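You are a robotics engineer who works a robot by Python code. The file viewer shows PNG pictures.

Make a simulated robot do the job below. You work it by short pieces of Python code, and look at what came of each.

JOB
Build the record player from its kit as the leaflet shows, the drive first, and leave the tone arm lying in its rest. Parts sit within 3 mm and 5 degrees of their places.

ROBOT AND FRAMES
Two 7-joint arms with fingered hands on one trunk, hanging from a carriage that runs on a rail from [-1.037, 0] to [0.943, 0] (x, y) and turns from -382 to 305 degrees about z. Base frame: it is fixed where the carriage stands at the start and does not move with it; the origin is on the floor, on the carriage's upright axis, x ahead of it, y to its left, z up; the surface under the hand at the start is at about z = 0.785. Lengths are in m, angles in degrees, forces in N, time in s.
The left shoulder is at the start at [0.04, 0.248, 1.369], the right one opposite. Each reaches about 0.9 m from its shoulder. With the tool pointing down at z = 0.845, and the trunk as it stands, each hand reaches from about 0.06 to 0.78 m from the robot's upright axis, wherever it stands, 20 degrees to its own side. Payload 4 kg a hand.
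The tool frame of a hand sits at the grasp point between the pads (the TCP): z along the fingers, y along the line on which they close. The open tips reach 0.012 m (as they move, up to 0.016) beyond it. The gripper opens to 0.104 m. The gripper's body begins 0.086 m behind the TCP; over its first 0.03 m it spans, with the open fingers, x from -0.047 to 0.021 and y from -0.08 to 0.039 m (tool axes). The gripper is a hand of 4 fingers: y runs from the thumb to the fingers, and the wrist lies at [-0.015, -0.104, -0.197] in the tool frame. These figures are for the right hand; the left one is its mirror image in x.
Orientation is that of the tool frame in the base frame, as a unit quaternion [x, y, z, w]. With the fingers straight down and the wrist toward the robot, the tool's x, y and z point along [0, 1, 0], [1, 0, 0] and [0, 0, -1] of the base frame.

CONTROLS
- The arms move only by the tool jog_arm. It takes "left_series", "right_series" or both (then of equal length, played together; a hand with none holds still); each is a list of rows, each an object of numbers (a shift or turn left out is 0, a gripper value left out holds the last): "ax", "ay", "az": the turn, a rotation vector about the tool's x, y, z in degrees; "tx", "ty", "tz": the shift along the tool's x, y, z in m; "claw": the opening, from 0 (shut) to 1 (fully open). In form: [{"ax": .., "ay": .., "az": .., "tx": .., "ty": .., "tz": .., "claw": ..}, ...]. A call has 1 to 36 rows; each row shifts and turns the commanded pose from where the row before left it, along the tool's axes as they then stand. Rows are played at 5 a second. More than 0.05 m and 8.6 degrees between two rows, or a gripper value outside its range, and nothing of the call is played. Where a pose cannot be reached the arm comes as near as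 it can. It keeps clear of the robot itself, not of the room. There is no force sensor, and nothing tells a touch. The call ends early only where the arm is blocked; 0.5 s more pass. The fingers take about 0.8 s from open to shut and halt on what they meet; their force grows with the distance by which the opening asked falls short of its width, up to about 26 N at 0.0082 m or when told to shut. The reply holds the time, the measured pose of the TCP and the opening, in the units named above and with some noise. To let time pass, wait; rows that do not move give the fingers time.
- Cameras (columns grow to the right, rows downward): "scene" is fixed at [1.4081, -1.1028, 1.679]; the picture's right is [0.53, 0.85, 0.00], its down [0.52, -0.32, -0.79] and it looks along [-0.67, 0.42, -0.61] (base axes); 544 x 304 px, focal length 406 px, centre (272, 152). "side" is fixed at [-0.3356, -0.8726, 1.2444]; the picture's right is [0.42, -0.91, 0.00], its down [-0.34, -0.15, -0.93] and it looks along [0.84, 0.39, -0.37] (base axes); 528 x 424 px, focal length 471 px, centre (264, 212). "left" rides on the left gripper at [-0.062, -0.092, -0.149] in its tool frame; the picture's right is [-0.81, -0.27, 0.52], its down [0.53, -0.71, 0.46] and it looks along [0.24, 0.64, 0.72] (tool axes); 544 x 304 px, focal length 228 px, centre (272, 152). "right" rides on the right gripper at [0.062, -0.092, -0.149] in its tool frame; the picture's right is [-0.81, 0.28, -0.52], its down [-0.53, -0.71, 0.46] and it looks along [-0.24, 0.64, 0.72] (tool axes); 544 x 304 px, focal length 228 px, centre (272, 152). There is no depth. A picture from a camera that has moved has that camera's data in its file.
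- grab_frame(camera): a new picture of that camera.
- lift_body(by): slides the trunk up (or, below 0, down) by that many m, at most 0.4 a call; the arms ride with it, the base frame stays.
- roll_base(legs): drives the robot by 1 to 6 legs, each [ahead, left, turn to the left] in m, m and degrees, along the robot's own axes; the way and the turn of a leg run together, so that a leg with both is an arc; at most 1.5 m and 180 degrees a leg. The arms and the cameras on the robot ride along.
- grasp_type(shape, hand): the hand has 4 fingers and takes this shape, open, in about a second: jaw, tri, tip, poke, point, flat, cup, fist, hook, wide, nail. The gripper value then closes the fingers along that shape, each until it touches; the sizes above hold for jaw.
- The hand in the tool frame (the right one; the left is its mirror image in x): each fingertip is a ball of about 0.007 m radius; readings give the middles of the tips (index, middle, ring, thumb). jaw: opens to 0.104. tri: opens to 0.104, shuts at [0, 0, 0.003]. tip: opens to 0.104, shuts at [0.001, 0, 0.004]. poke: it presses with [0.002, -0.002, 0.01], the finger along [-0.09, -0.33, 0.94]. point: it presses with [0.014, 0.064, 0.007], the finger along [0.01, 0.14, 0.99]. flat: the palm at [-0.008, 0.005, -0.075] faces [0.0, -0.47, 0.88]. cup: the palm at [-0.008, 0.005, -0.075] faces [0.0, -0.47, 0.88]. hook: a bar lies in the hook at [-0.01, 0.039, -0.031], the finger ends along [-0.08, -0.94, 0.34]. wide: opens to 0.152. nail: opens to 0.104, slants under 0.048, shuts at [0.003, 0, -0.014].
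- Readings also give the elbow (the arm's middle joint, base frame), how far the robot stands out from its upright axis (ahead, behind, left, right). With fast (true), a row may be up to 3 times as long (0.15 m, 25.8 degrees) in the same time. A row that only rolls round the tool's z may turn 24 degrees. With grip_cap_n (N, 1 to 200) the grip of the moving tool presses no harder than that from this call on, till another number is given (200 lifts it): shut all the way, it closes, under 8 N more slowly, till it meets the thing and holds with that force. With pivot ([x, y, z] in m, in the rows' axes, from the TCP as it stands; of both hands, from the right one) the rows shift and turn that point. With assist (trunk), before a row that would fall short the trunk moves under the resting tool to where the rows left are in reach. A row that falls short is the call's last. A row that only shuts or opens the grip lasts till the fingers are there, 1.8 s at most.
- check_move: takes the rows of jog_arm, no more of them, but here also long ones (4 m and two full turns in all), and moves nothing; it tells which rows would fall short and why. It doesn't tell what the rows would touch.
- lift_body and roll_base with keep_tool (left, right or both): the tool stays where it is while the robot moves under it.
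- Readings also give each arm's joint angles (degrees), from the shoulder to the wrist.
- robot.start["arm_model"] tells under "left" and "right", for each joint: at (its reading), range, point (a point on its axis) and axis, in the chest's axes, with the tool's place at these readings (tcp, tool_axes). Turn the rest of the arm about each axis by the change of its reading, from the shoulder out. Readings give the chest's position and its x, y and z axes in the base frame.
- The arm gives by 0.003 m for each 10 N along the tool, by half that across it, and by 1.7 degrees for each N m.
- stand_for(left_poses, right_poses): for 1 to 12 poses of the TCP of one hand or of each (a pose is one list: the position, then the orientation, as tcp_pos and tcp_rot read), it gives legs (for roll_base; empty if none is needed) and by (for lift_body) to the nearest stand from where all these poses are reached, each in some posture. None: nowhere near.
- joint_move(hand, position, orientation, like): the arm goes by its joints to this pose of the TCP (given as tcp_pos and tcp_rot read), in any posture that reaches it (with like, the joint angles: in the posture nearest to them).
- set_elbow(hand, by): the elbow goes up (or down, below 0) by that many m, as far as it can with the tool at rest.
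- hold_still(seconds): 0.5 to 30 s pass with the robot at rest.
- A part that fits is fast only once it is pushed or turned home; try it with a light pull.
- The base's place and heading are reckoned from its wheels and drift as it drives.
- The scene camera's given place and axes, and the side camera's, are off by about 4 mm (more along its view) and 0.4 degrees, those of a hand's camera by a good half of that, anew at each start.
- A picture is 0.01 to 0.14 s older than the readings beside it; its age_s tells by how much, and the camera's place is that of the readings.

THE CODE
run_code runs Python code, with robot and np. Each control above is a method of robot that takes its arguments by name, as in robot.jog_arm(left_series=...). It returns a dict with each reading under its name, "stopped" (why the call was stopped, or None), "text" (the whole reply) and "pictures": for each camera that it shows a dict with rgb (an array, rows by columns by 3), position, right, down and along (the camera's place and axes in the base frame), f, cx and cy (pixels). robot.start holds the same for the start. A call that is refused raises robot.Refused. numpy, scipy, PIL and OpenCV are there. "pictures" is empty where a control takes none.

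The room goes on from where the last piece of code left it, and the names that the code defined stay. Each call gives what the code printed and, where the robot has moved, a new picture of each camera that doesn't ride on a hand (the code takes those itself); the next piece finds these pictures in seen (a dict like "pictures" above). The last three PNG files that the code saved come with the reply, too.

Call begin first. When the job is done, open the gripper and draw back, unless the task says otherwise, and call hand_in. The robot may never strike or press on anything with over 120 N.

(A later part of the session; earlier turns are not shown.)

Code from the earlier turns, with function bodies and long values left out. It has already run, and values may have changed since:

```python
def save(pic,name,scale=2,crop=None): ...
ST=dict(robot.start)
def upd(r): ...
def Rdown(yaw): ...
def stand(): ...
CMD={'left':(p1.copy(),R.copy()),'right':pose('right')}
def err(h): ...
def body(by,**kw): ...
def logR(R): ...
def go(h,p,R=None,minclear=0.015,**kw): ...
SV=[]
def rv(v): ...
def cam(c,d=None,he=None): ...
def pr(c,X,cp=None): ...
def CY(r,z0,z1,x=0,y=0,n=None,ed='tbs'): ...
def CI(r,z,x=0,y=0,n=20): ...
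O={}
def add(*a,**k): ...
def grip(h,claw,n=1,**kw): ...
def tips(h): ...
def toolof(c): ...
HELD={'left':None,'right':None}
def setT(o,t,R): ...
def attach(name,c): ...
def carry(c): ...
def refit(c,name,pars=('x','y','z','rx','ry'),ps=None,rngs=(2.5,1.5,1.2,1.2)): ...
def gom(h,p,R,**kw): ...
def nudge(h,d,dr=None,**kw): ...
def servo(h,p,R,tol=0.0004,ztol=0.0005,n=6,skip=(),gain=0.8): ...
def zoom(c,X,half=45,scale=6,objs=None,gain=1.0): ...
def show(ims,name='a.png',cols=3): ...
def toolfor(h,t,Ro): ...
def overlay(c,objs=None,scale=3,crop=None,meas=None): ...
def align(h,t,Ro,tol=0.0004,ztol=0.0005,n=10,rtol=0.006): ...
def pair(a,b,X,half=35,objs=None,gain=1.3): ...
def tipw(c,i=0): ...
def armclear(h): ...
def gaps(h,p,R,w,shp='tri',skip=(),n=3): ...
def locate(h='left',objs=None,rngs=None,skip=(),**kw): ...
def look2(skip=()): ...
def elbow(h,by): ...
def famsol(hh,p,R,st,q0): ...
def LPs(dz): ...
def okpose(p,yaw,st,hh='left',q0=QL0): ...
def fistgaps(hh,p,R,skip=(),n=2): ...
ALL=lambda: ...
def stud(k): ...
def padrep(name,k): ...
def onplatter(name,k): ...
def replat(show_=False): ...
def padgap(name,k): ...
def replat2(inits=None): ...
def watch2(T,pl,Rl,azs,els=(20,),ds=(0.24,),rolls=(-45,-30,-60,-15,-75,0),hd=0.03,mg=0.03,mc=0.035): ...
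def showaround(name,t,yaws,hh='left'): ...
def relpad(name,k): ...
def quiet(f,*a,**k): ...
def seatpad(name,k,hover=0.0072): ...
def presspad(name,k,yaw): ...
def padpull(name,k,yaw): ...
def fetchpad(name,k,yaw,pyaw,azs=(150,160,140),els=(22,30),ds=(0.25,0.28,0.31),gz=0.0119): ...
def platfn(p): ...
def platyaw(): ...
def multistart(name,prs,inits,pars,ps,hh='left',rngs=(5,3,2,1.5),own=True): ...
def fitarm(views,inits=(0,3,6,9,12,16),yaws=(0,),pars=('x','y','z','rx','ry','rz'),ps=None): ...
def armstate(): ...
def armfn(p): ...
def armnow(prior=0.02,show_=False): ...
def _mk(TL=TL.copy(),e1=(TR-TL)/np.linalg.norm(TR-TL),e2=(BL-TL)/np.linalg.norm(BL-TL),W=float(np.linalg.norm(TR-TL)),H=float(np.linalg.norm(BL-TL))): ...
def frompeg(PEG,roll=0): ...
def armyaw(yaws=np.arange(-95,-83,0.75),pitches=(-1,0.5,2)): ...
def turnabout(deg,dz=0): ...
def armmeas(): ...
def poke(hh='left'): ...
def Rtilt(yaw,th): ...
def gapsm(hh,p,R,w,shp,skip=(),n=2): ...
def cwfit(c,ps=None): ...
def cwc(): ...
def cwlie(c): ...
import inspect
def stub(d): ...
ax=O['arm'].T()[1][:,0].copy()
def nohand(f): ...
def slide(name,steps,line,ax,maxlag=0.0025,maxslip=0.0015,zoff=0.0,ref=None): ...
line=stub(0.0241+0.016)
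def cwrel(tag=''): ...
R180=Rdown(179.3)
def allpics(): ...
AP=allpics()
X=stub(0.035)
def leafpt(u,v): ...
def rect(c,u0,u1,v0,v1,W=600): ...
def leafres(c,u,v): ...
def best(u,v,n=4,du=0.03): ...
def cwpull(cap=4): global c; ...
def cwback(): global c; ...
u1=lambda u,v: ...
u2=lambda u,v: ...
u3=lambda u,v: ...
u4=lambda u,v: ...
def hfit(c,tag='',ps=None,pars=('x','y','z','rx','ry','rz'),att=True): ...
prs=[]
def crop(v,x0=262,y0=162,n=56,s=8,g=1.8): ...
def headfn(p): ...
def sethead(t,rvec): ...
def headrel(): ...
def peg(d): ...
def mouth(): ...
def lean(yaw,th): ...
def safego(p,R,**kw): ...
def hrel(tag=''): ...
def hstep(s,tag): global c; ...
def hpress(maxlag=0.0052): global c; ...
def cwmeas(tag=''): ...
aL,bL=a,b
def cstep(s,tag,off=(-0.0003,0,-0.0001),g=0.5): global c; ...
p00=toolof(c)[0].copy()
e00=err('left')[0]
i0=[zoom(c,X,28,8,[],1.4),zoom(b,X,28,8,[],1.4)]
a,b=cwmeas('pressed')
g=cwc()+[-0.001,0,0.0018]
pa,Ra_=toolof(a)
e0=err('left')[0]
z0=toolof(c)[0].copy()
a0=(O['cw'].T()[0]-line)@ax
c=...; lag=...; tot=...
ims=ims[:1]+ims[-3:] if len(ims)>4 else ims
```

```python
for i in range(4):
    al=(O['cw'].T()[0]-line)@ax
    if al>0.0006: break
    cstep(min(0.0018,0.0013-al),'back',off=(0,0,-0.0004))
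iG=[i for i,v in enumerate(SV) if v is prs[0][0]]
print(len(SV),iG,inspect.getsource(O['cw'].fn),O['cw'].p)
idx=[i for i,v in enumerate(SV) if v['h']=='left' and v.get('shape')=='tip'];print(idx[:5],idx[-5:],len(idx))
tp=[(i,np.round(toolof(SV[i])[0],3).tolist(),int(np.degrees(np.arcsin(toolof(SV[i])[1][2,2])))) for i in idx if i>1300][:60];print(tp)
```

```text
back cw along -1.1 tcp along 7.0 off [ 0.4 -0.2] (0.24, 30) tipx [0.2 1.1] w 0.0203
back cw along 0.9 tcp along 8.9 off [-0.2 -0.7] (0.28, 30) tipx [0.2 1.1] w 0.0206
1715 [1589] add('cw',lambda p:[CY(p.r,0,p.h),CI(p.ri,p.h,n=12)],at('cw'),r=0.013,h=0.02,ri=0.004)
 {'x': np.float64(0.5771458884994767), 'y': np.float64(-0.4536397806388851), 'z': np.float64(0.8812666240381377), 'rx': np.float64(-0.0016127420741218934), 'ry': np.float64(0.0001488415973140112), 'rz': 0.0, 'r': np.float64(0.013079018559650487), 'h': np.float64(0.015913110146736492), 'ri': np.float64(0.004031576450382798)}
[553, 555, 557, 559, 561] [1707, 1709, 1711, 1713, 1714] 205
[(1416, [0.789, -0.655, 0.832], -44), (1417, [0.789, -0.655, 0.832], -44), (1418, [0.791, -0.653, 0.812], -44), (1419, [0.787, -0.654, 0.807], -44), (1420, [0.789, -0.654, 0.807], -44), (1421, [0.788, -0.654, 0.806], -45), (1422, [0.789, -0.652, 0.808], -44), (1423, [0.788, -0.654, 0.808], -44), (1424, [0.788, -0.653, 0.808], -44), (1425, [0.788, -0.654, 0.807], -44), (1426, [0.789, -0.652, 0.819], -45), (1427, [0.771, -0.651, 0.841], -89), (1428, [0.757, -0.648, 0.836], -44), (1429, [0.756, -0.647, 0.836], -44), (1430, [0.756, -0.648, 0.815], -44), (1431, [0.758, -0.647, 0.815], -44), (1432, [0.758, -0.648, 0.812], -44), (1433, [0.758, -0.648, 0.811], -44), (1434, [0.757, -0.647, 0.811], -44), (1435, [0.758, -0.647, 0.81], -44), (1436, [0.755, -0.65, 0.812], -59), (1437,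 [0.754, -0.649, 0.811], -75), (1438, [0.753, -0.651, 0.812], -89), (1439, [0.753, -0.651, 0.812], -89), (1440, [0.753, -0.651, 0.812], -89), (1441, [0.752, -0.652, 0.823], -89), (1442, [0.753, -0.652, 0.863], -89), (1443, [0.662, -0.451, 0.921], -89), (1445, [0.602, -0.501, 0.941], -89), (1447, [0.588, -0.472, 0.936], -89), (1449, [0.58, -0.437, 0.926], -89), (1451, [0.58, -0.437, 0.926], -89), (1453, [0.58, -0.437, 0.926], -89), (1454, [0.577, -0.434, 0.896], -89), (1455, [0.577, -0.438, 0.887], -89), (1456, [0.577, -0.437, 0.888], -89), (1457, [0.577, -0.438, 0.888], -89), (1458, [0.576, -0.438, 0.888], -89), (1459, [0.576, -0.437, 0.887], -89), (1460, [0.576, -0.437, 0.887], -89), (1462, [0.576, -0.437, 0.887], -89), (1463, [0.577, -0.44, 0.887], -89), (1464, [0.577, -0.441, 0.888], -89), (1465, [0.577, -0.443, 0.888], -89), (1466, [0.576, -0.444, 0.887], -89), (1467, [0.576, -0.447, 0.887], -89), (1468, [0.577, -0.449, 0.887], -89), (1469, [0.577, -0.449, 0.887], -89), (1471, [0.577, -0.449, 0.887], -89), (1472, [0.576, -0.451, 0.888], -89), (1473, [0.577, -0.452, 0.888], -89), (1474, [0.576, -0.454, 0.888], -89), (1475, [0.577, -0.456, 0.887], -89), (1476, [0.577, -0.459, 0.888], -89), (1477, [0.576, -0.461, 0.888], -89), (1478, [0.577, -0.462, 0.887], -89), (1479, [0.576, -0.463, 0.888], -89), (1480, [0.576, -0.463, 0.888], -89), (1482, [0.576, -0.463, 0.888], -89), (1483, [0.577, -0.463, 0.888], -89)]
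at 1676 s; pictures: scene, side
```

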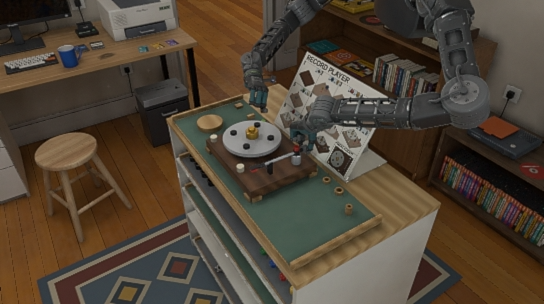

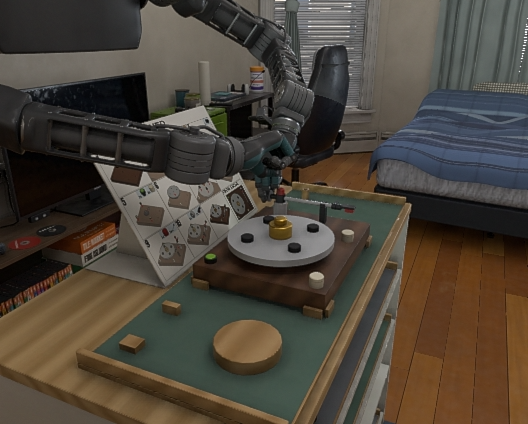

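```python
on={k:O[k].on for k in O}
add('cw2',lambda p:[CY(p.r,0,p.h),CI(p.ri,p.h+0.00002,n=24),CI(p.rb,-0.00002,n=24)],(0,0,0),r=0.01308,h=0.0159,ri=0.004,rb=0.004);O['cw2'].use=False
for k in O:O[k].on=k=='cw2'
ims=[]
for i in(1442,1443,1449,1457):
    v=SV[i];p,R=toolof(v);Ro=R@np.array([[0,0,1],[0,1,0],[-1,0,0.]]);setT(O['cw2'],p+R@np.array([-0.008,-0.0009,0.0054]),Ro);O['cw2'].p['rb']=0.004
    r=refit(v,'cw2',('x','y','z','rx','ry','rb'),dict(x=.001,y=.001,z=.001,rb=.001),(2,1.5,1.2));print(i,r,round(O['cw2'].p['rb']*1000,2));ims.append(zoom(v,O['cw2'].T()[0],22,8,[],1.3))
C0=np.array([0.7885,-0.6545,0.795]);cand=[]
for i,v in enumerate(SV[:1418]):
    if v['h']!='left': continue
    p,R=cam(v);z=(C0-p)@R[:,2];u=pr(v,C0)
    if z>0.05 and 300<u[0]<520 and 25<u[1]<280: cand.append((z,i))
cand.sort();print(cand[:8])
for z,i in cand[:4]:
    v=SV[i];setT(O['cw2'],C0,np.eye(3));O['cw2'].p['ri']=0.004
    r=refit(v,'cw2',('x','y','ri'),dict(x=.003,y=.003,ri=.001),(6,4,2,1.5,1.2));print(i,r,round(O['cw2'].p['ri']*1000,2));ims.append(zoom(v,O['cw2'].T()[0]+[0,0,0.012],22,8,[],1.3))
for k in on:O[k].on=on[k]
O['cw2'].on=False
show(ims,'a.png',4)
r=sorted([(leafres(c_,0.465,0.83),nm,c_) for nm,c_ in AP],key=lambda x:-x[0]);print([(round(x[0],1),x[1]) for x in r[:6]])
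show([rect(x[2],0.41,0.51,0.68,0.90,400) for x in r[:6:2]],'b.png',3)
```

```text
1442 (0.14, 49) 4.1
1443 (0.17, 48) 3.85
1449 (0.22, 51) 3.98
1457 (0.22, 49) 3.96
[(np.float64(0.14187930435915827), 1403), (np.float64(0.14208712601419576), 1092), (np.float64(0.14264170248467903), 1090), (np.float64(0.1426769010606506), 1404), (np.float64(0.14271581776386166), 1407), (np.float64(0.14304264790883403), 1405), (np.float64(0.14324495737935386), 1089), (np.float64(0.1433086534392287), 1093)]
1403 None 4.0
1092 None 4.0
1090 None 4.0
1404 None 4.0
[(np.float64(13.5), 'SV[98]'), (np.float64(13.2), 'SV[88]'), (np.float64(13.2), 'SV[87]'), (np.float64(13.2), 'SV[97]'), (np.float64(13.2), 'SV[93]'), (np.float64(13.2), 'SV[96]')]
at 1676 s; pictures: a.png, b.png
```

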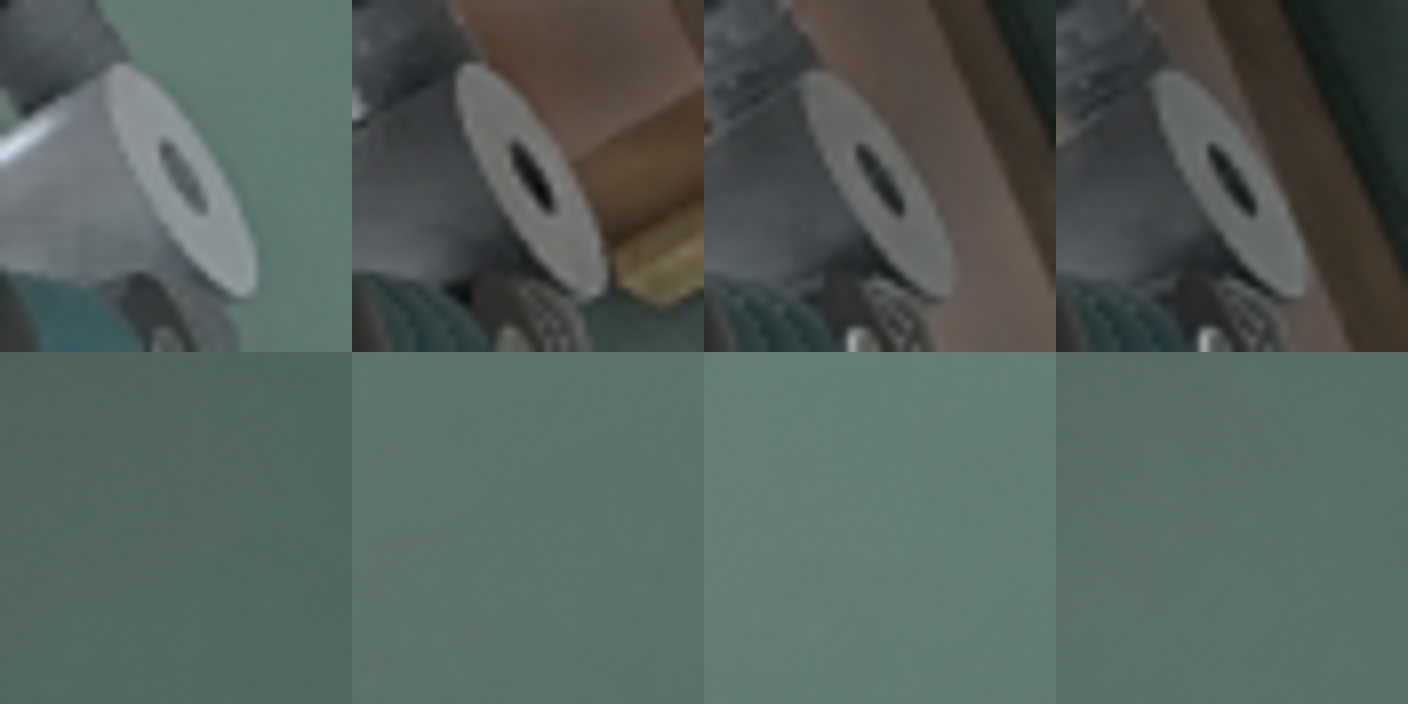

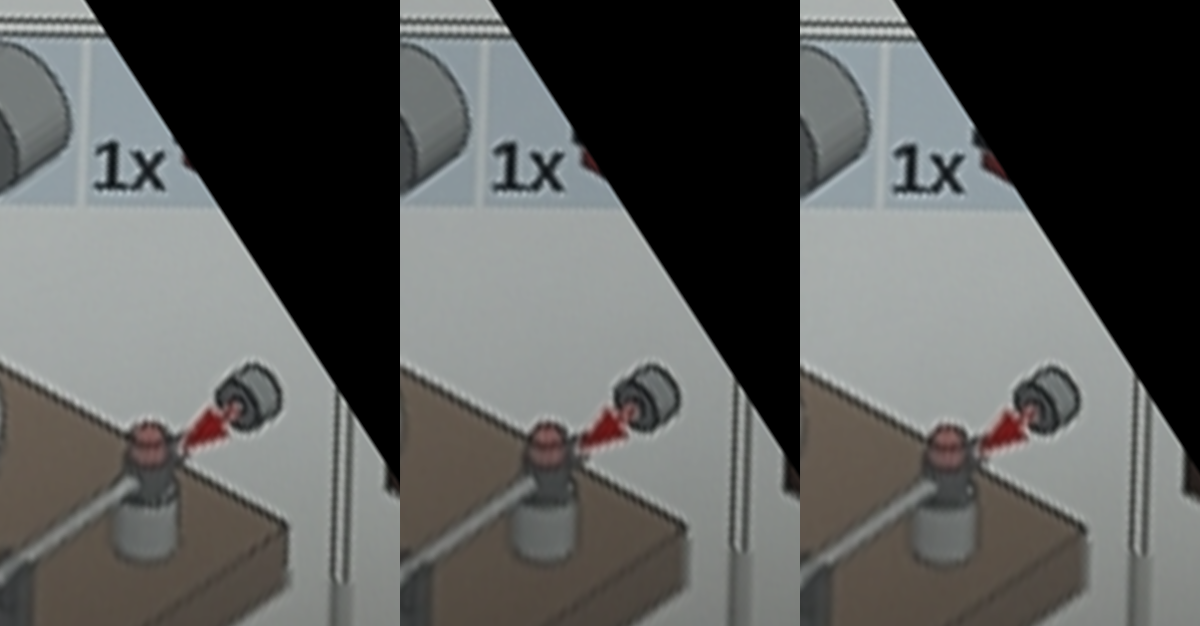

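```python
grip('left',0,grip_cap_n=6);upd(robot.hold_still(seconds=0.5));c=cwrel('cap6');p00=toolof(c)[0].copy();e00=err('left')[0];s00=(toolof(c)[0]-O['cw'].T()[0])@ax;tot=0
for i in range(8):
    cstep(0.0012,'push',off=(-0.0002,0,-0.0004),g=0.3);tot+=0.0012;lag=tot-(toolof(c)[0]-p00)@ax;slp=(toolof(c)[0]-O['cw'].T()[0])@ax-s00
    print('   lag %.1f slip %.1f'%(lag*1000,slp*1000),err('left')[0]-e00)
    if slp>0.0042 or lag>0.007: break
show([zoom(c,X,28,8,[],1.4),zoom(locate('right'),X,28,8,[],1.4)],'a.png',2)
cstep(-lag,'ease',g=0.3);print(err('left')[0]-e00)
```

```text
cap6 cw along 0.7 tcp along 8.8 off [-0.3 -0.5] (0.41, 29) tipx [-1.2  1.1] w 0.0206
push cw along 1.0 tcp along 9.6 off [-0.1 -0. ] (0.33, 28) tipx [-1.2  1.1] w 0.0206
   lag 0.4 slip 0.5 [-0.7  1.1 -0.9]
push cw along 1.3 tcp along 10.4 off [-1.2 -0.6] (0.25, 27) tipx [-1.2 -0.8] w 0.0207
   lag 0.8 slip 1.0 [-1.4  0.9 -1.7]
push cw along 1.0 tcp along 10.7 off [-1.2 -0.1] (0.33, 28) tipx [-1.2 -0.8] w 0.0207
   lag 1.7 slip 1.6 [-1.7  1.6 -1.6]
push cw along 1.5 tcp along 11.4 off [-1.2 -0.8] (0.27, 28) tipx [-1.2 -2. ] w 0.0207
   lag 2.2 slip 1.8 [-0.7  1.7 -1.8]
push cw along 1.4 tcp along 12.2 off [-1. -1.] (0.26, 29) tipx [-1.2 -2. ] w 0.0207
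   lag 2.6 slip 2.6 [-1.9  2.6 -1.5]
push cw along 1.3 tcp along 12.4 off [-1.  -0.7] (0.26, 31) tipx [-1.2 -2. ] w 0.0207
   lag 3.6 slip 3.0 [-1.6  3.5 -1.4]
push cw along 1.4 tcp along 13.1 off [-0.6 -0.7] (0.3, 32) tipx [-1.2 -3.3] w 0.0207
   lag 4.2 slip 3.6 [-1.3  4.6 -2.5]
push cw along 1.4 tcp along 14.5 off [-0.7 -1.1] (0.26, 35) tipx [-1.2 -1.9] w 0.0205
   lag 3.9 slip 5.0 [-0.9  3.2 -2.2]
ease cw along 1.4 tcp along 13.7 off [-0.1 -0.7] (0.32, 37) tipx [-1.2 -0.8] w 0.0203
[-1.2  0.7 -2.4]
at 1682 s; pictures: scene, side, a.png
```

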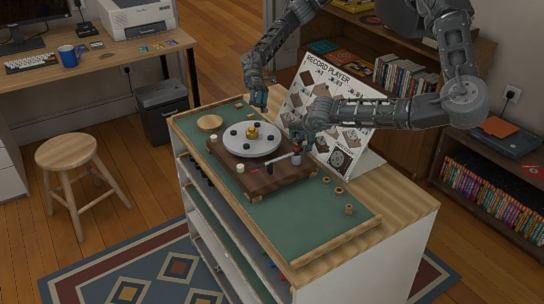

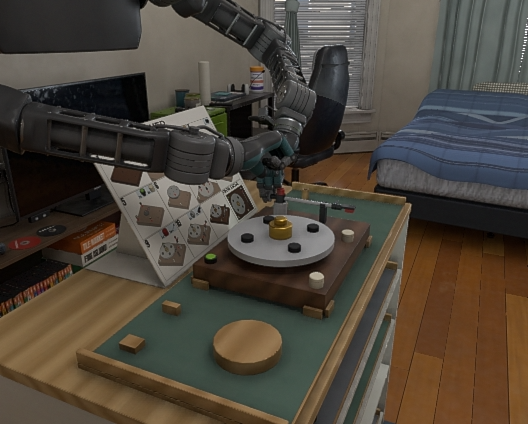

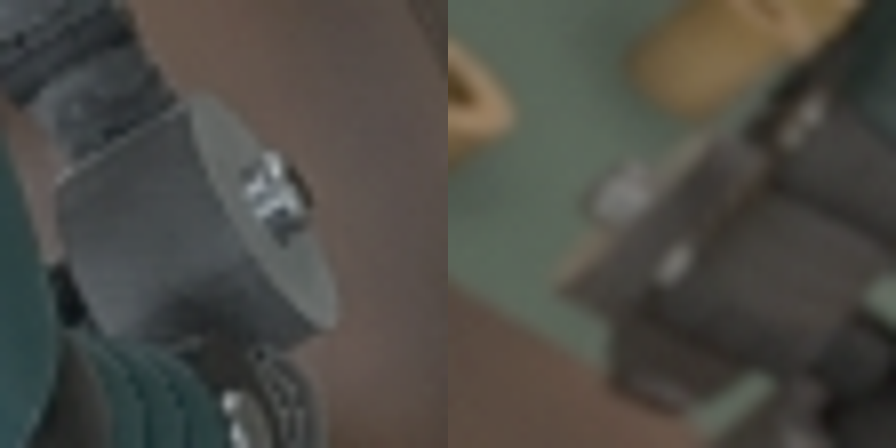

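```python
st=stand();print(st)
for p in([0.75,-0.60,0.812],[0.76,-0.65,0.812],[0.72,-0.58,0.812],[0.80,-0.60,0.812]):
    row=[];q=ST['left_joint angles']
    for yw in range(180,90,-15):
        f=famsol('left',np.array(p),Rdown(yw),st,q)
        row.append((yw,None if f is None else (round(f[0]),round(f[1],2)),gaps('left',np.array(p),Rdown(yw),0.036,'tip',n=1)[0]))
        if f: q=f[2]
    q=ST['left_joint angles']
    for yw in range(210,346,15):
        f=famsol('left',np.array(p),Rdown(yw),st,q)
        if yw>=285: row.append((yw,None if f is None else (round(f[0]),round(f[1],2)),gaps('left',np.array(p),Rdown(yw),0.036,'tip',n=1)[0]))
        if f: q=f[2]
    print(p,*row,sep='\n  ')
```

```text
(0.5, np.float64(-113.04737496534631), 1.3357)
[0.75, -0.6, 0.812]
  (180, (55, 0.16), ('plinth', 71.7))
  (165, (48, 0.17), ('plinth', 73.4))
  (150, (42, 0.17), ('plinth', 78.4))
  (135, (37, 0.17), ('plinth', 85.8))
  (120, (28, 0.16), ('plinth', 86.9))
  (105, (19, 0.14), ('plinth', 90.1))
  (285, (45, 0.12), ('cap', 74.4))
  (300, (46, 0.12), ('cap', 72.8))
  (315, (45, 0.17), ('arm', 62.9))
  (330, (37, 0.17), ('arm', 55.3))
  (345, (29, 0.17), ('arm', 59.2))
[0.76, -0.65, 0.812]
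  (180, (47, 0.14), ('rim', 77.4))
  (165, (34, 0.13), ('rim', 78.5))
  (150, (9, 0.14), ('rim', 81.7))
  (135, None, ('rim', 86.9))
  (120, None, ('rim', 93.6))
  (105, None, ('plinth', 100.2))
  (285, (55, 0.14), ('rim', 82.4))
  (300, (56, 0.19), ('arm', 67.5))
  (315, (50, 0.19), ('arm', 61.5))
  (330, (42, 0.18), ('arm', 67.3))
  (345, (35, 0.17), ('rim', 68.0))
[0.72, -0.58, 0.812]
  (180, (59, 0.17), ('plinth', 41.9))
  (165, (52, 0.17), ('plinth', 43.6))
  (150, (45, 0.17), ('plinth', 48.6))
  (135, (40, 0.17), ('plinth', 56.3))
  (120, (34, 0.17), ('plinth', 57.1))
  (105, (26, 0.16), ('plinth', 60.2))
  (285, (42, 0.11), ('cap', 48.3))
  (300, (43, 0.12), ('cap', 46.2))
  (315, (41, 0.15), ('arm', 52.4))
  (330, (33, 0.16), ('rest', 49.4))
  (345, (26, 0.17), ('arm', 46.8))
[0.8, -0.6, 0.812]
  (180, (52, 0.17), ('rim', 38.6))
  (165, (44, 0.17), ('rim', 39.7))
  (150, (38, 0.17), ('rim', 42.8))
  (135, (32, 0.17), ('rim', 47.8))
  (120, (23, 0.15), ('rim', 54.4))
  (105, (13, 0.14), ('rim', 62.1))
  (285, (47, 0.12), ('rim', 45.9))
  (300, (47, 0.12), ('rim', 43.3))
  (315, (47, 0.17), ('rim', 41.7))
  (330, (40, 0.18), ('rim', 35.1))
  (345, (33, 0.18), ('rim', 31.1))
at 1682 s; pictures: none, as the robot has not moved
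```

```python
grip('left',0.034/0.104,grip_cap_n=200);HELD['left']=None;c=cwrel('open')
g=cwc()+[-0.0007,0,0.0028];c=servo('left',g,R180,tol=0.0007,ztol=0.0006,skip=('arm',))
grip('left',0,grip_cap_n=10);upd(robot.hold_still(seconds=0.5));c=cwrel('cap10');attach('cw',c);print([np.round((tipw(c,i)-cwc())*1000,1) for i in(0,3)])
for i in range(9):
    cstep(-0.003,'off',off=(0,0,-0.0003))
    if (O['cw'].T()[0]-line)@ax<-0.0235: break
a,b=look2(skip=('arm',));cwfit(a);show(pair(a,b,stub(0.05),32,['cw','arm']),'a.png',2);print(HELD['left'][1]+HELD['left'][2][:,2]*0.008,HELD['left'][2][:,2])
```

```text
open cw along 0.8 tcp along 14.5 off [-0.4 -0.5] (0.24, 42) tipx [0.  0.4] w 0.0342
servo 2 err [ 0.38 -0.07  0.13] [-0.24  0.04  0.14]
cap10 cw along 0.5 tcp along 8.3 off [-2.   0.4] (0.29, 27) tipx [-0.7 -0.5] w 0.0207
[array([-15.4,   1.1,  -2.1]), array([18.6,  0.4, -0.5])]
off cw along -2.7 tcp along 5.2 off [-1.6  0.1] (0.24, 28) tipx [-0.7 -0.5] w 0.0207
off cw along -5.8 tcp along 2.0 off [-0.8 -0.3] (0.23, 28) tipx [-0.7 -0.5] w 0.0207
off cw along -8.0 tcp along -0.4 off [0.5 0.2] (0.12, 26) tipx [-0.7 -0.5] w 0.0208
off cw along -11.2 tcp along -3.6 off [-0.3 -0. ] (0.12, 26) tipx [-0.7 -0.5] w 0.0208
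off cw along -13.0 tcp along -5.5 off [ 0.4 -0.4] (0.11, 26) tipx [-0.7 -0.5] w 0.0208
off cw along -16.0 tcp along -8.6 off [ 0.7 -0.3] (0.34, 25) tipx [-0.7  0. ] w 0.0209
off cw along -19.9 tcp along -12.4 off [1.2 0. ] (0.3, 25) tipx [-0.7  0.4] w 0.0209
off cw along -23.7 tcp along -16.2 off [ 0.9 -0.2] (0.15, 24) tipx [-0.7  0.4] w 0.0209
(0.24, 24) centre [ 578.2 -437.1  881.5] axis az -90.8 el -0.9 slip [-0.1 -0.1 -0.2] [ 0.1  0.1 -0. ]
[0.0005 0.002  0.003 ] [ 0.9999 -0.001   0.01  ]
at 1690 s; pictures: scene, side, a.png
```

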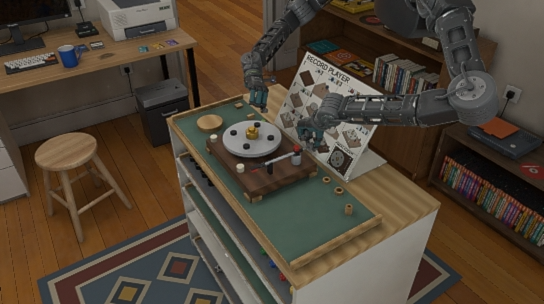

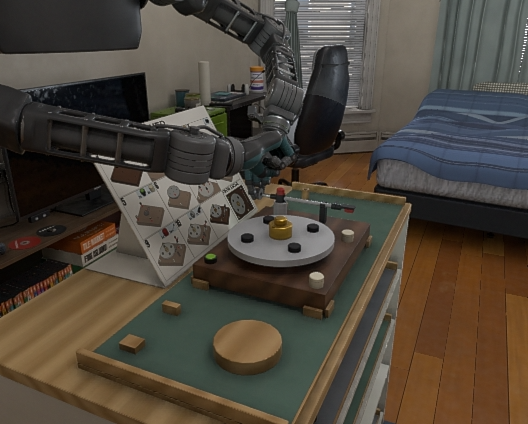

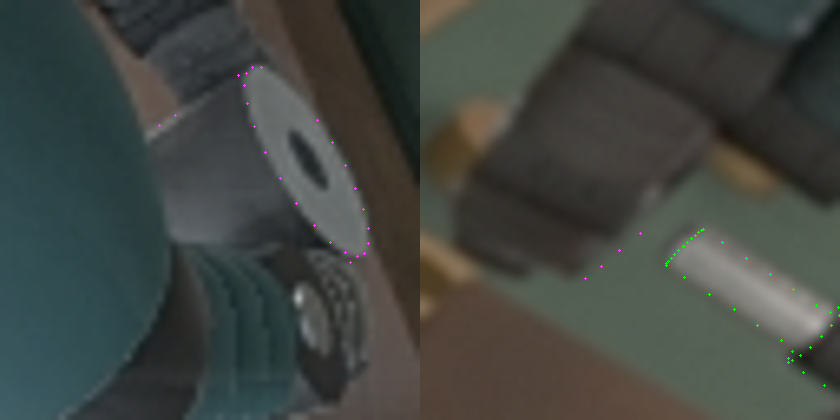

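```python
nudge('left',[0.01,0.002,0.04],step=0.012,tol=10);go('left',[0.68,-0.47,0.925],Rdown(180),step=0.02,quiet=True,tol=10)
go('left',[0.76,-0.59,0.89],Rdown(135),step=0.02,astep=5,quiet=True,tol=10);print(ST['left_joint angles'],armclear('left'))
gom('left',[0.76,-0.59,0.83],Rdown(135),step=0.012,quiet=True,tol=10);c=locate('left');cwfit(c);print(c['fit'],toolof(c)[0])
nudge('left',[0,0,0.8081+0.004-cwc()[2]],step=0.005,tol=10);c=locate('left');cwfit(c);z0=toolof(c)[0][2];tot=0
for i in range(5):
    nudge('left',[0,0,-0.0015],check=False);tot+=0.0015;c=locate('left');lag=tot-(z0-toolof(c)[0][2]);print('lag %.1f cw z %.1f'%(lag*1000,cwc()[2]*1000))
    if lag>0.0012 or cwc()[2]<0.8072: break
cwfit(c);save(overlay(c,None,2),'a.png',1)
```

```text
[30.9, 56.8, -38.2, 63.7, 98.4, -93.0, -119.1] 0.165
(0.29, 26) centre [ 756.2 -592.5  823.8] axis az -134.9 el -0.1 slip [ 0.1  0.4 -0.5] [-0.3  0.1  0. ]
{'plinth': (0.39, 17), 'cap': (0.56, 42), 'post': (0.24, 16), 'stand': (0.65, 29), 'rim': (0.41, 18), 'restring': (0.5, 42), 'postring': (0.75, 18), 'platter': (0.3, 135), 'arm': (0.44, 68)} [ 0.7579 -0.5939  0.8273]
(0.2, 22) centre [ 754.5 -591.   811. ] axis az -134.9 el -0.3 slip [-0.1  0.1 -0.2] [ 0.1 -0.2 -0. ]
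lag 0.4 cw z 809.9
lag 0.6 cw z 808.6
lag 1.4 cw z 807.9
(0.18, 20) centre [ 757.7 -591.5  807.8] axis az -134.9 el -0.5 slip [-0.1  0.  -0.1] [-0.  -0.2  0. ]
at 1699 s; pictures: scene, side, a.png
```

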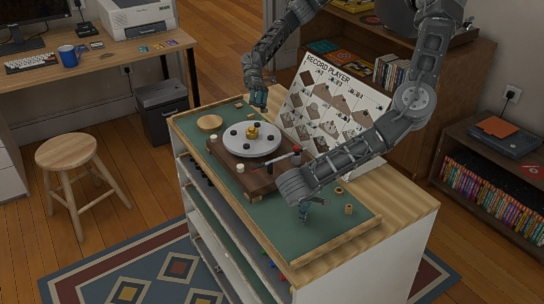

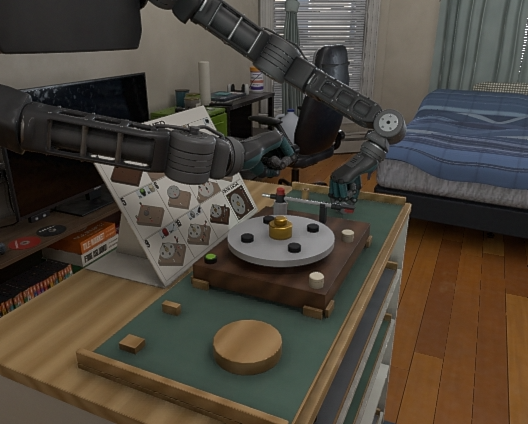

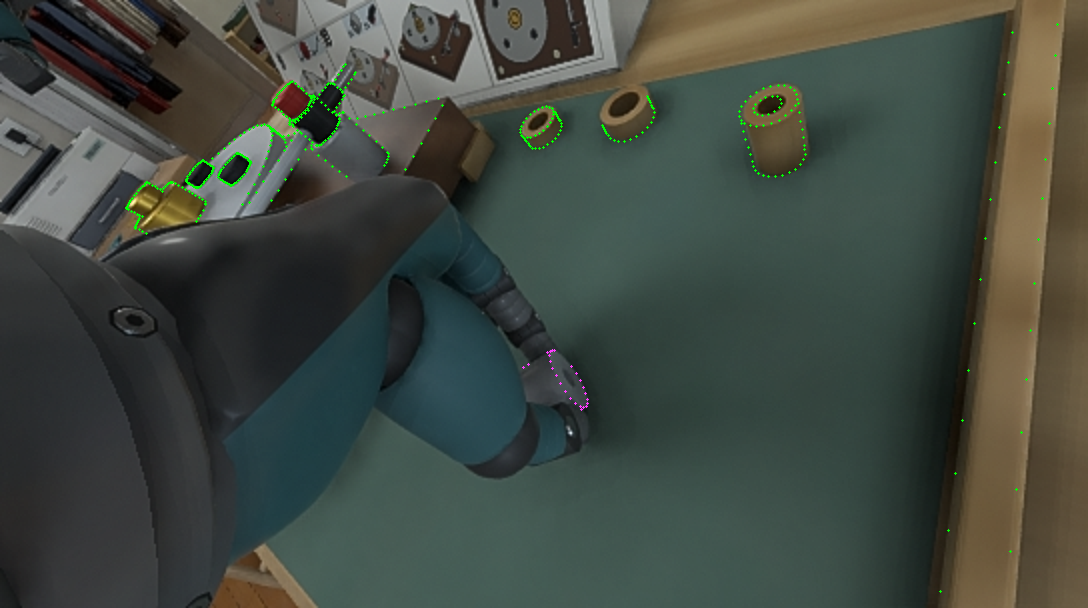

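```python
grip('left',0,grip_cap_n=3);grip('left',0.030/0.104);HELD['left']=None;upd(robot.hold_still(seconds=1.5));c=locate('left',skip=('cw',));cwlie(c);print(ST['left_width'])
grip('left',0.038/0.104);upd(robot.hold_still(seconds=1.5));c=locate('left',skip=('cw',));cwlie(c);print(ST['left_width']);i0=zoom(c,cwc(),36,6,['cw'],1.4)
t0=cwc();upd(robot.hold_still(seconds=1.5));c=locate('left',skip=('cw',));cwlie(c)
if np.linalg.norm((cwc()-t0)[:2])<0.0012:
    body(0.025);c=locate('left',skip=('cw',));cwlie(c)
show([i0,zoom(c,cwc(),36,6,['cw'],1.4)],'a.png',2)
```

```text
(0.17, 27) centre [ 758.8 -592.6  807.7] axis az -134.9 el 0.2 moved [ 1.  -1.1 -0.3] tips [-14.9  15.3   0.9] [ 16.7 -16.4   0.3]
0.0304
(0.25, 32) centre [ 758.8 -592.6  807.4] axis az -134.9 el 0.3 moved [-0.   0.  -0.3] tips [-18.1  18.5   0.4] [ 19.6 -19.    1.6]
0.0371
(0.24, 32) centre [ 758.7 -592.6  807.4] axis az -134.9 el 0.3 moved [-0.1 -0.  -0.1] tips [-18.   18.5   0.5] [ 19.6 -19.1   1.7]
(0.2, 40) centre [ 757.8 -592.4  807.3] axis az -134.9 el 0.4 moved [-0.9  0.2 -0.1] tips [-18.3  18.6  24.1] [ 19.4 -19.   25.2]
at 1707 s; pictures: scene, side, a.png
```

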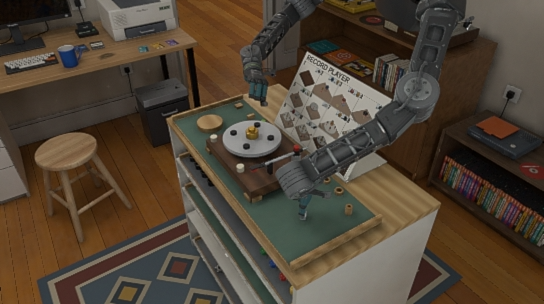

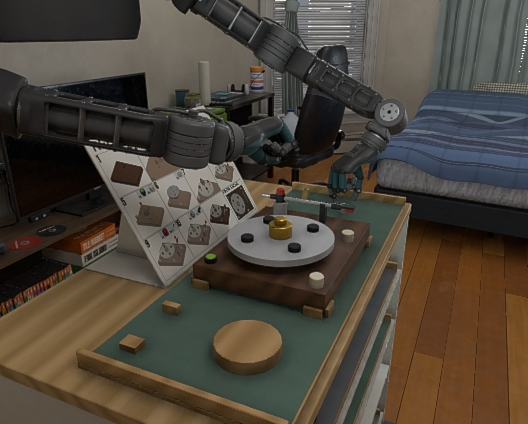

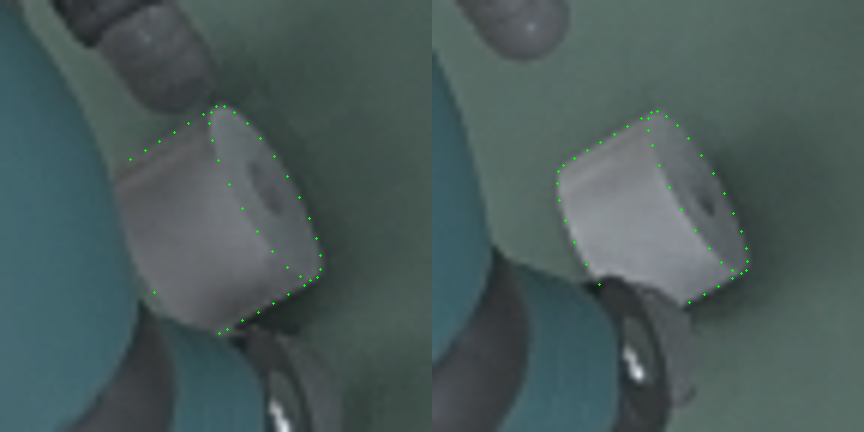

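```python
nudge('left',[0,0,0.025],step=0.008,tol=10);P_=CMD['left'][0].copy()
for yw in(195,255,315.1):
    go('left',P_,Rdown(yw),astep=6,quiet=True,tol=12);print(ST['left_joint angles'],armclear('left'))
body(-0.015)
# flip the model so that its axis again points along +tool x
t,R=O['cw'].T();cc=cwc();cc[2]=0.8081;Rn=R@rv([np.pi,0,0]);setT(O['cw'],cc-Rn[:,2]*0.008,Rn)
c=locate('left',skip=('cw',));print(c['fit'],np.round(c['cov']*1000,2),toolof(c)[0]);cwlie(c);save(overlay(c,None,2),'a.png',1)
```

```text
[3.8, 66.3, -27.9, 79.9, 108.9, -45.9, -74.4] 0.21
[-13.7, 68.2, -19.0, 101.0, 29.7, -33.6, 48.2] 0.19
[-4.4, 40.7, -12.1, 100.3, 1.2, -83.0, 88.1] 0.097
{'plinth': (0.26, 5), 'rim': (0.12, 41)} [0.23 0.38 0.25 0.86 1.07 0.95] [ 0.7589 -0.5941  0.8476]
(0.21, 42) centre [ 757.2 -593.2  807.4] axis az 45.1 el 0.4 moved [-0.6 -0.9 -0.8] tips [ 20.6 -19.6  36.5] [-17.2  17.8  37.4]
at 1717 s; pictures: scene, side, a.png
```

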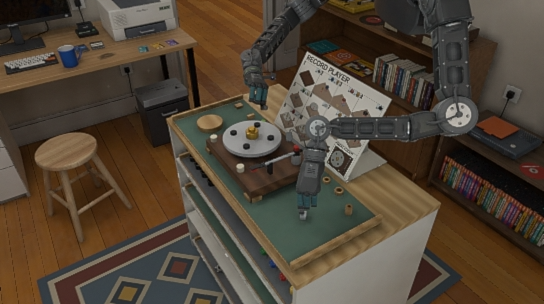

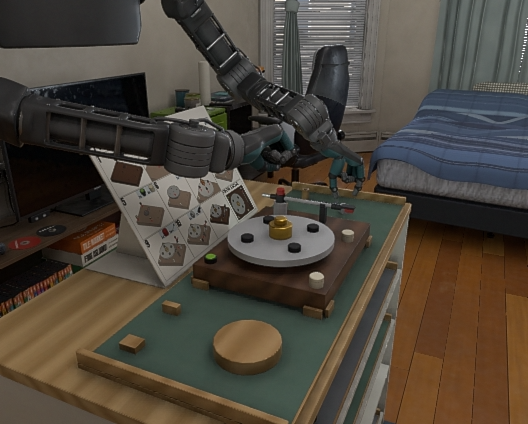

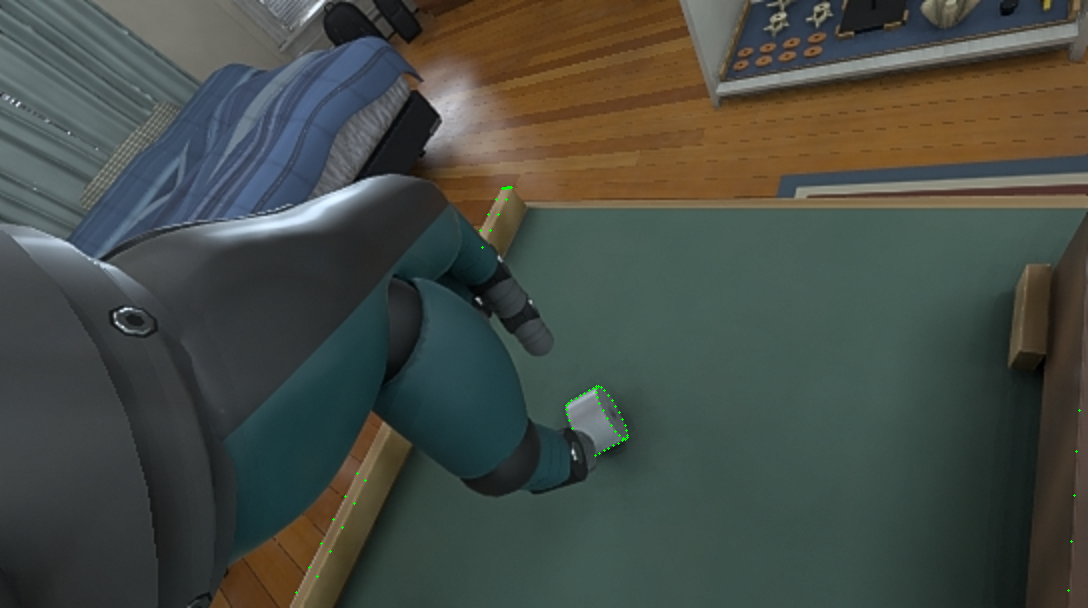

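```python
R315=Rdown(315.1);g=cwc();g[2]=0.8108;g=g-R315[:,1]*0.0003
print(gaps('left',g,R315,0.036,'tip',skip=('cw',)))
e=g-toolof(c)[0];nudge('left',[e[0],e[1],0],tol=12);nudge('left',[0,0,e[2]+0.018],step=0.006,tol=12)
c=servo('left',g+[0,0,0.016],R315,tol=0.0008,ztol=0.002,skip=('cw',),n=3);cwlie(c)
body(-0.011);c=locate('left',skip=('cw',));cwlie(c);g[:2]=cwc()[:2]-R315[:2,1]*0.0003
c=servo('left',g,R315,tol=0.0008,ztol=0.0007,skip=('cw',),n=4);cwlie(c);print(armclear('left'))
show([zoom(c,cwc(),36,6,['cw'],1.4)],'a.png',1)
```

```text
[('arm', 68.0), ('rest', 68.8), ('rim', 81.3)]
servo 3 err [-1.47  0.87 -0.24] [-0.28  0.13 -0.04]
(0.18, 39) centre [ 757.9 -593.9  807.1] axis az 45.1 el 0.3 moved [ 0.7 -0.7 -0.3] tips [ 19.5 -18.8  16.2] [-18.2  18.7  17.2]
(0.16, 37) centre [ 757.4 -592.6  806.8] axis az 45.1 el 0.1 moved [-0.4  1.3 -0.3] tips [ 18.9 -19.2   5.9] [-18.9  18.2   6.9]
servo 3 err [0.02 0.6  0.03] [ 0.22 -0.08 -0.13]
(0.14, 34) centre [ 757.7 -593.3  806.6] axis az 45.1 el 0.0 moved [ 0.3 -0.7 -0.2] tips [ 18.5 -18.5   0.5] [-19.3  19.    1.3]
0.077
at 1724 s; pictures: scene, side, a.png
```

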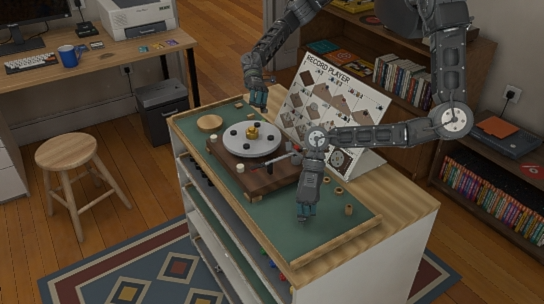

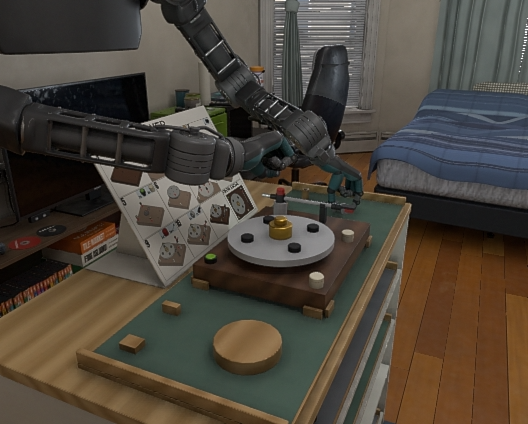

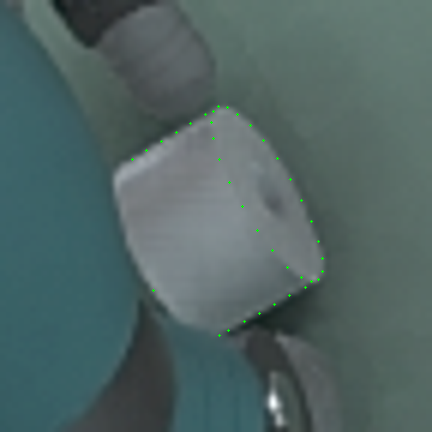

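```python
t,R=O['cw'].T();t=t.copy();t[2]+=0.8075-cwc()[2];setT(O['cw'],t,R)
grip('left',0,grip_cap_n=10);upd(robot.hold_still(seconds=0.5));c=locate('left',skip=['cw']);cwlie(c);attach('cw',c);print(ST['left_width'])
nudge('left',[0,0,0.012],step=0.004,tol=12);c=locate('left');cwfit(c);assert 0.017<ST['left_width']<0.026
nudge('left',[0,0,0.105],step=0.012,tol=12);c=locate('left');cwfit(c)
go('left',[0.70,-0.54,0.94],Rdown(260),step=0.02,astep=5,quiet=True,tol=12);print(ST['left_joint angles'],armclear('left'))
if armclear('left')<0.15: elbow('left',0.05)
prs=[]
for yw,p in((250,[0.60,-0.50,0.945]),(215,[0.585,-0.47,0.938]),(180,[0.5773,-0.435,0.925])):
    go('left',p,Rdown(yw),step=0.02,astep=5,quiet=True,tol=12);prs.append(look2(skip=('arm',)));print(ST['left_joint angles'],armclear('left'),ST['left_width'])
print(HELD['left'][1]+HELD['left'][2][:,2]*0.008,HELD['left'][2][:,2])
ims=multistart('cw',prs,[([0,0,dz],[0,0,0]) for dz in(-0.002,0,0.002)],('x','y','z','rx','ry'),dict(x=.002,y=.002,z=.002,rx=.04,ry=.04))
print(HELD['left'][1]+HELD['left'][2][:,2]*0.008,HELD['left'][2][:,2]);show(ims,'a.png',2)
```

```text
(0.13, 27) centre [ 758.3 -594.3  806.6] axis az 45.1 el 0.3 moved [ 0.6 -1.  -1. ] tips [ 11.2 -11.4  -0.1] [-12.7  12.4   1.2]
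0.0211
(0.1, 28) centre [ 758.4 -593.3  817.5] axis az 45.2 el -0.2 slip [ 0.3 -0.1 -0.5] [-0.4  0.4  0. ]
(0.13, 27) centre [ 760.4 -592.6  922.9] axis az 45.1 el 0.0 slip [ 0.3 -0.1 -0.4] [-0.2  0.1  0. ]
[-27.3, 63.9, 2.7, 125.3, 26.2, -58.0, 53.4] 0.148
left [-27.4, 73.8, -1.7, 125.1, 26.0, -53.7, 63.7] [1.0048, -0.2424, 1.239] 0.161 (array([-1.2, -2.9, -0.6]), array([-0.2,  0.1,  0.1]))
[-7.0, 60.4, -21.0, 130.2, 20.4, -65.6, 53.6] 0.105 0.0212
[-3.5, 72.4, -27.3, 127.6, 44.8, -42.3, 19.2] 0.136 0.0197
[6.1, 72.4, -36.3, 121.7, 79.8, -43.2, -36.2] 0.151 0.0197
[0.0003 0.0025 0.0048] [1.     0.0016 0.004 ]
2.68 (0.43, 109) cw pos [ 577.4 -428.9  919.4] tilt [ -0.2 -57.3] yaw -179.0
2.65 (0.45, 106) cw pos [ 577.1 -429.1  918.9] tilt [ -0.2 -57.3] yaw -179.3
2.62 (0.48, 106) cw pos [ 576.7 -429.3  918.3] tilt [ -0.2 -57.3] yaw -179.5
[0.0002 0.0016 0.0041] [ 1.      0.0016 -0.0018]
at 1738 s; pictures: scene, side, a.png
```

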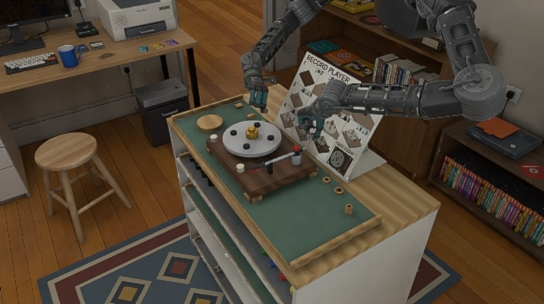

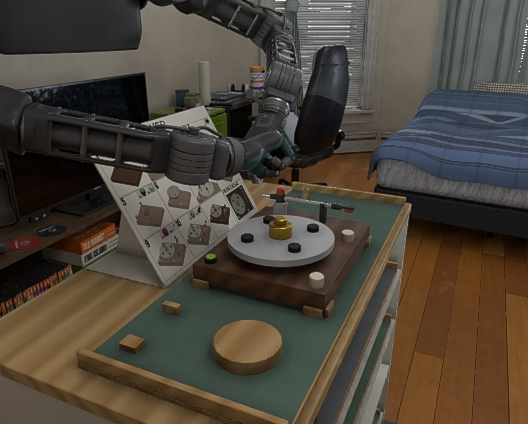

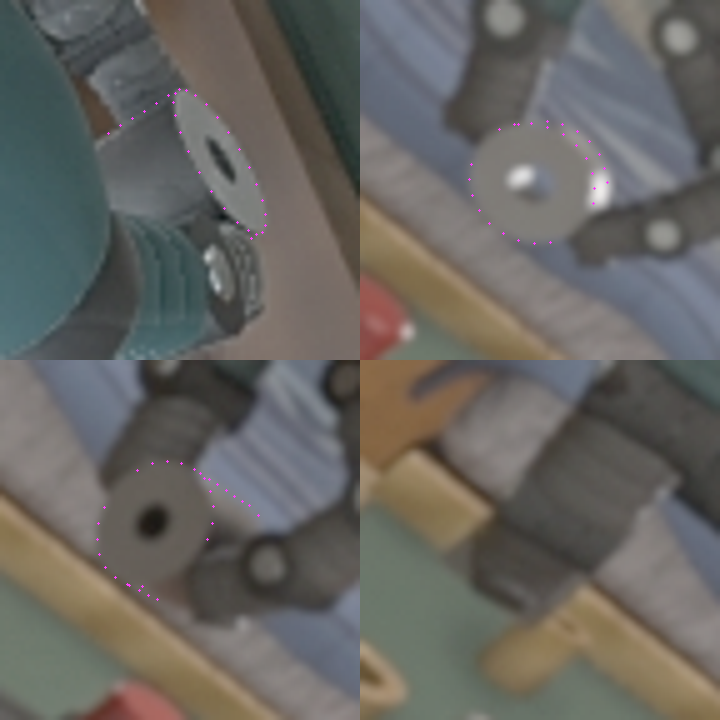

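```python
ims=multistart('cw',prs[1:],[([0,0,dz],[0,0,0]) for dz in(-0.001,0,0.001)],('x','y','z','rx','ry'),dict(x=.001,y=.001,z=.001,rx=.02,ry=.02),rngs=(2.5,2,1.5,1.2))
print(HELD['left'][1]+HELD['left'][2][:,2]*0.008,HELD['left'][2][:,2])
O['cw'].on=False;O['hand_left'].on=False;O['hand_right'].on=False
vs=[prs[0][0],prs[1][0],prs[2][1]]
r=refit(vs,'arm',('x','y','z','rx','ry','rz'),dict(x=.0007,y=.0007,z=.001,rx=.02,ry=.01,rz=.01),(2,1.5,1.2));print(r,armstate(),np.round(stub(0.043)*1000,1),'old line',np.round(line*1000,1),np.round(stub(0.0401)*1000,1))
i0=[zoom(v,stub(0.03),30,7,['arm','post','cap'],1.3) for v in vs];O['cw'].on=True
c=locate('left',skip=('arm',));t,Rc=O['cw'].T();ax=O['arm'].T()[1][:,0].copy();ax[2]=0;ax/=np.linalg.norm(ax);line=stub(0.0401)+[0,0,0.0002]
RoC=rv(np.cross(Rc[:,2],ax))@Rc;tC=line-ax*0.024
p,R=toolfor('left',tC,RoC);pa,Ra_=toolof(c);d=p-pa
nudge('left',[d[0],d[1]+0.002,0],logR(R@Ra_.T),tol=12);nudge('left',[0,0,d[2]+0.008],step=0.008,tol=12)
c=align('left',tC,RoC,tol=0.0006,ztol=0.0005);a,b=look2(skip=('arm',))
show(i0+nohand(lambda:[zoom(a,stub(0.055),30,7,['cw'],1.4),zoom(b,stub(0.05),21,10,['cw','arm'],1.6),zoom(b,stub(0.05),21,10,[],1.6)]),'a.png',3)
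```

```text
1.94 (0.29, 63) cw pos [ 576.7 -429.3  918.2] tilt [ -0.2 -57.3] yaw -180.0
1.91 (0.31, 64) cw pos [ 576.8 -429.2  918.3] tilt [ -0.2 -57.3] yaw -179.9
1.82 (0.35, 67) cw pos [ 577.4 -428.9  919.2] tilt [ -0.2 -57.3] yaw -179.6
[0.0006 0.0023 0.0054] [1.     0.0016 0.0051]
(0.51, 237) hub [ 576.9 -492.9  872.8] pitch(front down) 0.2 roll 0.1 yaw -90.5 [ 577.2 -449.9  881.9] old line [ 577.4 -452.7  881.9] [ 577.2 -452.8  881.9]
align 5 err [ 0.05  0.01 -0.05] [-0.19  0.08  0.01]
at 1743 s; pictures: scene, side, a.png
```

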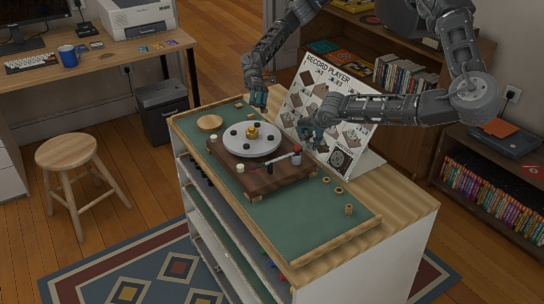

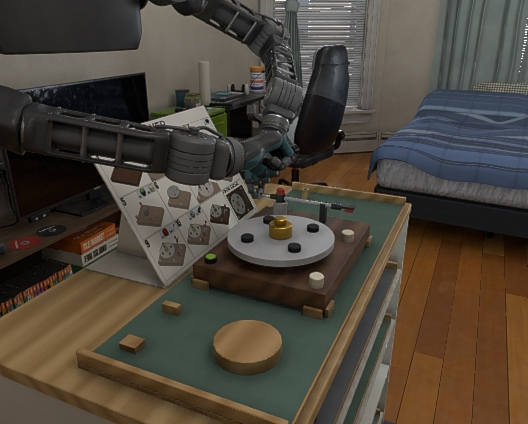

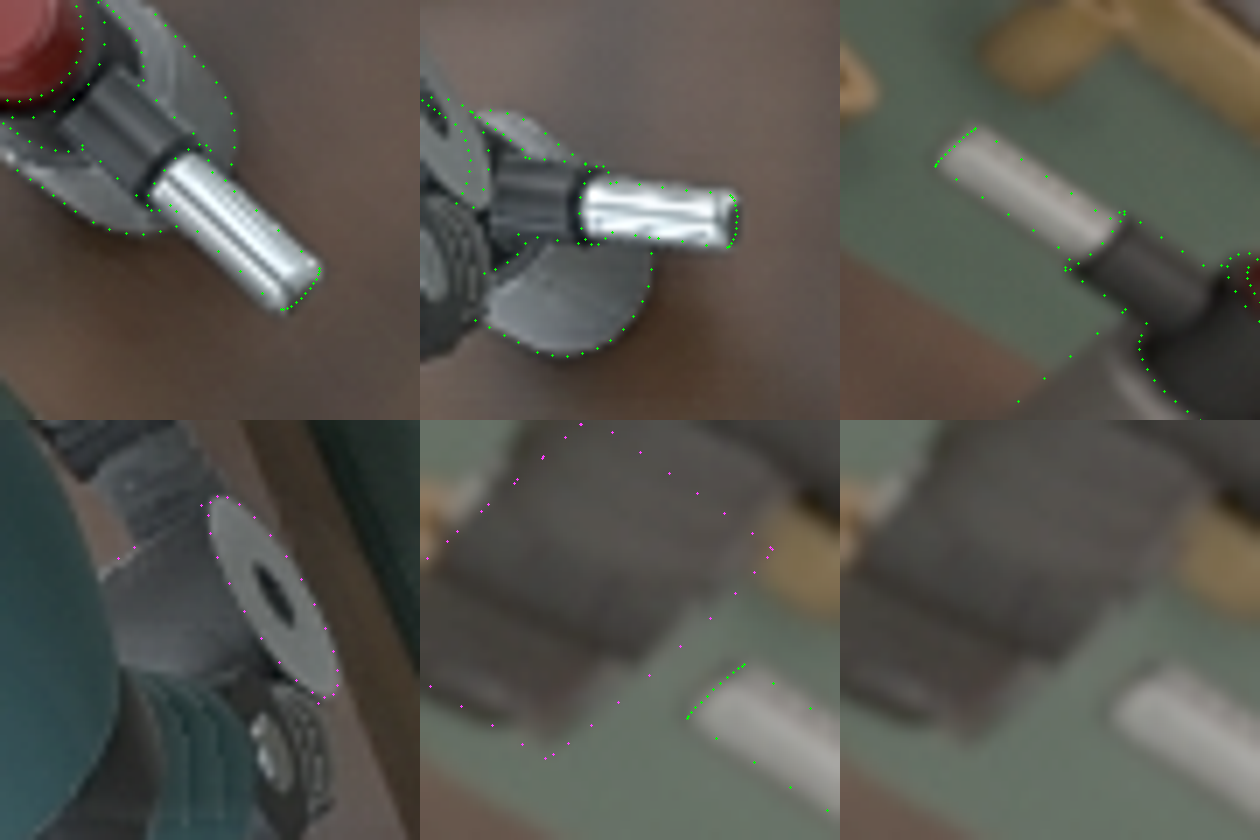

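```python
ims=multistart('cw',prs+[(a,b)],[([0.0005*k,0.0003*k,0.001*k],[0,0,0]) for k in(0,1,1.5,2)],('x','y','z','rx','ry'),dict(x=.001,y=.001,z=.001,rx=.02,ry=.02),rngs=(1.5,1.2,1.2))
print(HELD['left'][1]+HELD['left'][2][:,2]*0.008,HELD['left'][2][:,2])
def chk(v,p): 
    carry(p);return nohand(lambda:zoom(v,cwc(),21,10,['cw'],1.6))
show([chk(a,a),chk(b,a),chk(prs[0][1],prs[0][0]),chk(prs[1][1],prs[1][0]),chk(prs[2][1],prs[2][0]),chk(prs[0][0],prs[0][0])],'a.png',3);carry(a)
```

```text
3.44 (0.36, 136) cw pos [ 578.1 -428.4  883.6] tilt [ -0.5 -57.3] yaw 179.6
3.44 (0.38, 136) cw pos [ 578.1 -428.4  883.5] tilt [ -0.5 -57.3] yaw 179.6
3.43 (0.36, 134) cw pos [ 578.2 -428.3  883.7] tilt [ -0.5 -57.3] yaw 179.7
3.42 (0.39, 125) cw pos [ 577.4 -428.8  882.5] tilt [ -0.5 -57.3] yaw 179.1
[0.0002 0.0015 0.004 ] [1.     0.0016 0.0013]
at 1743 s; pictures: a.png
```

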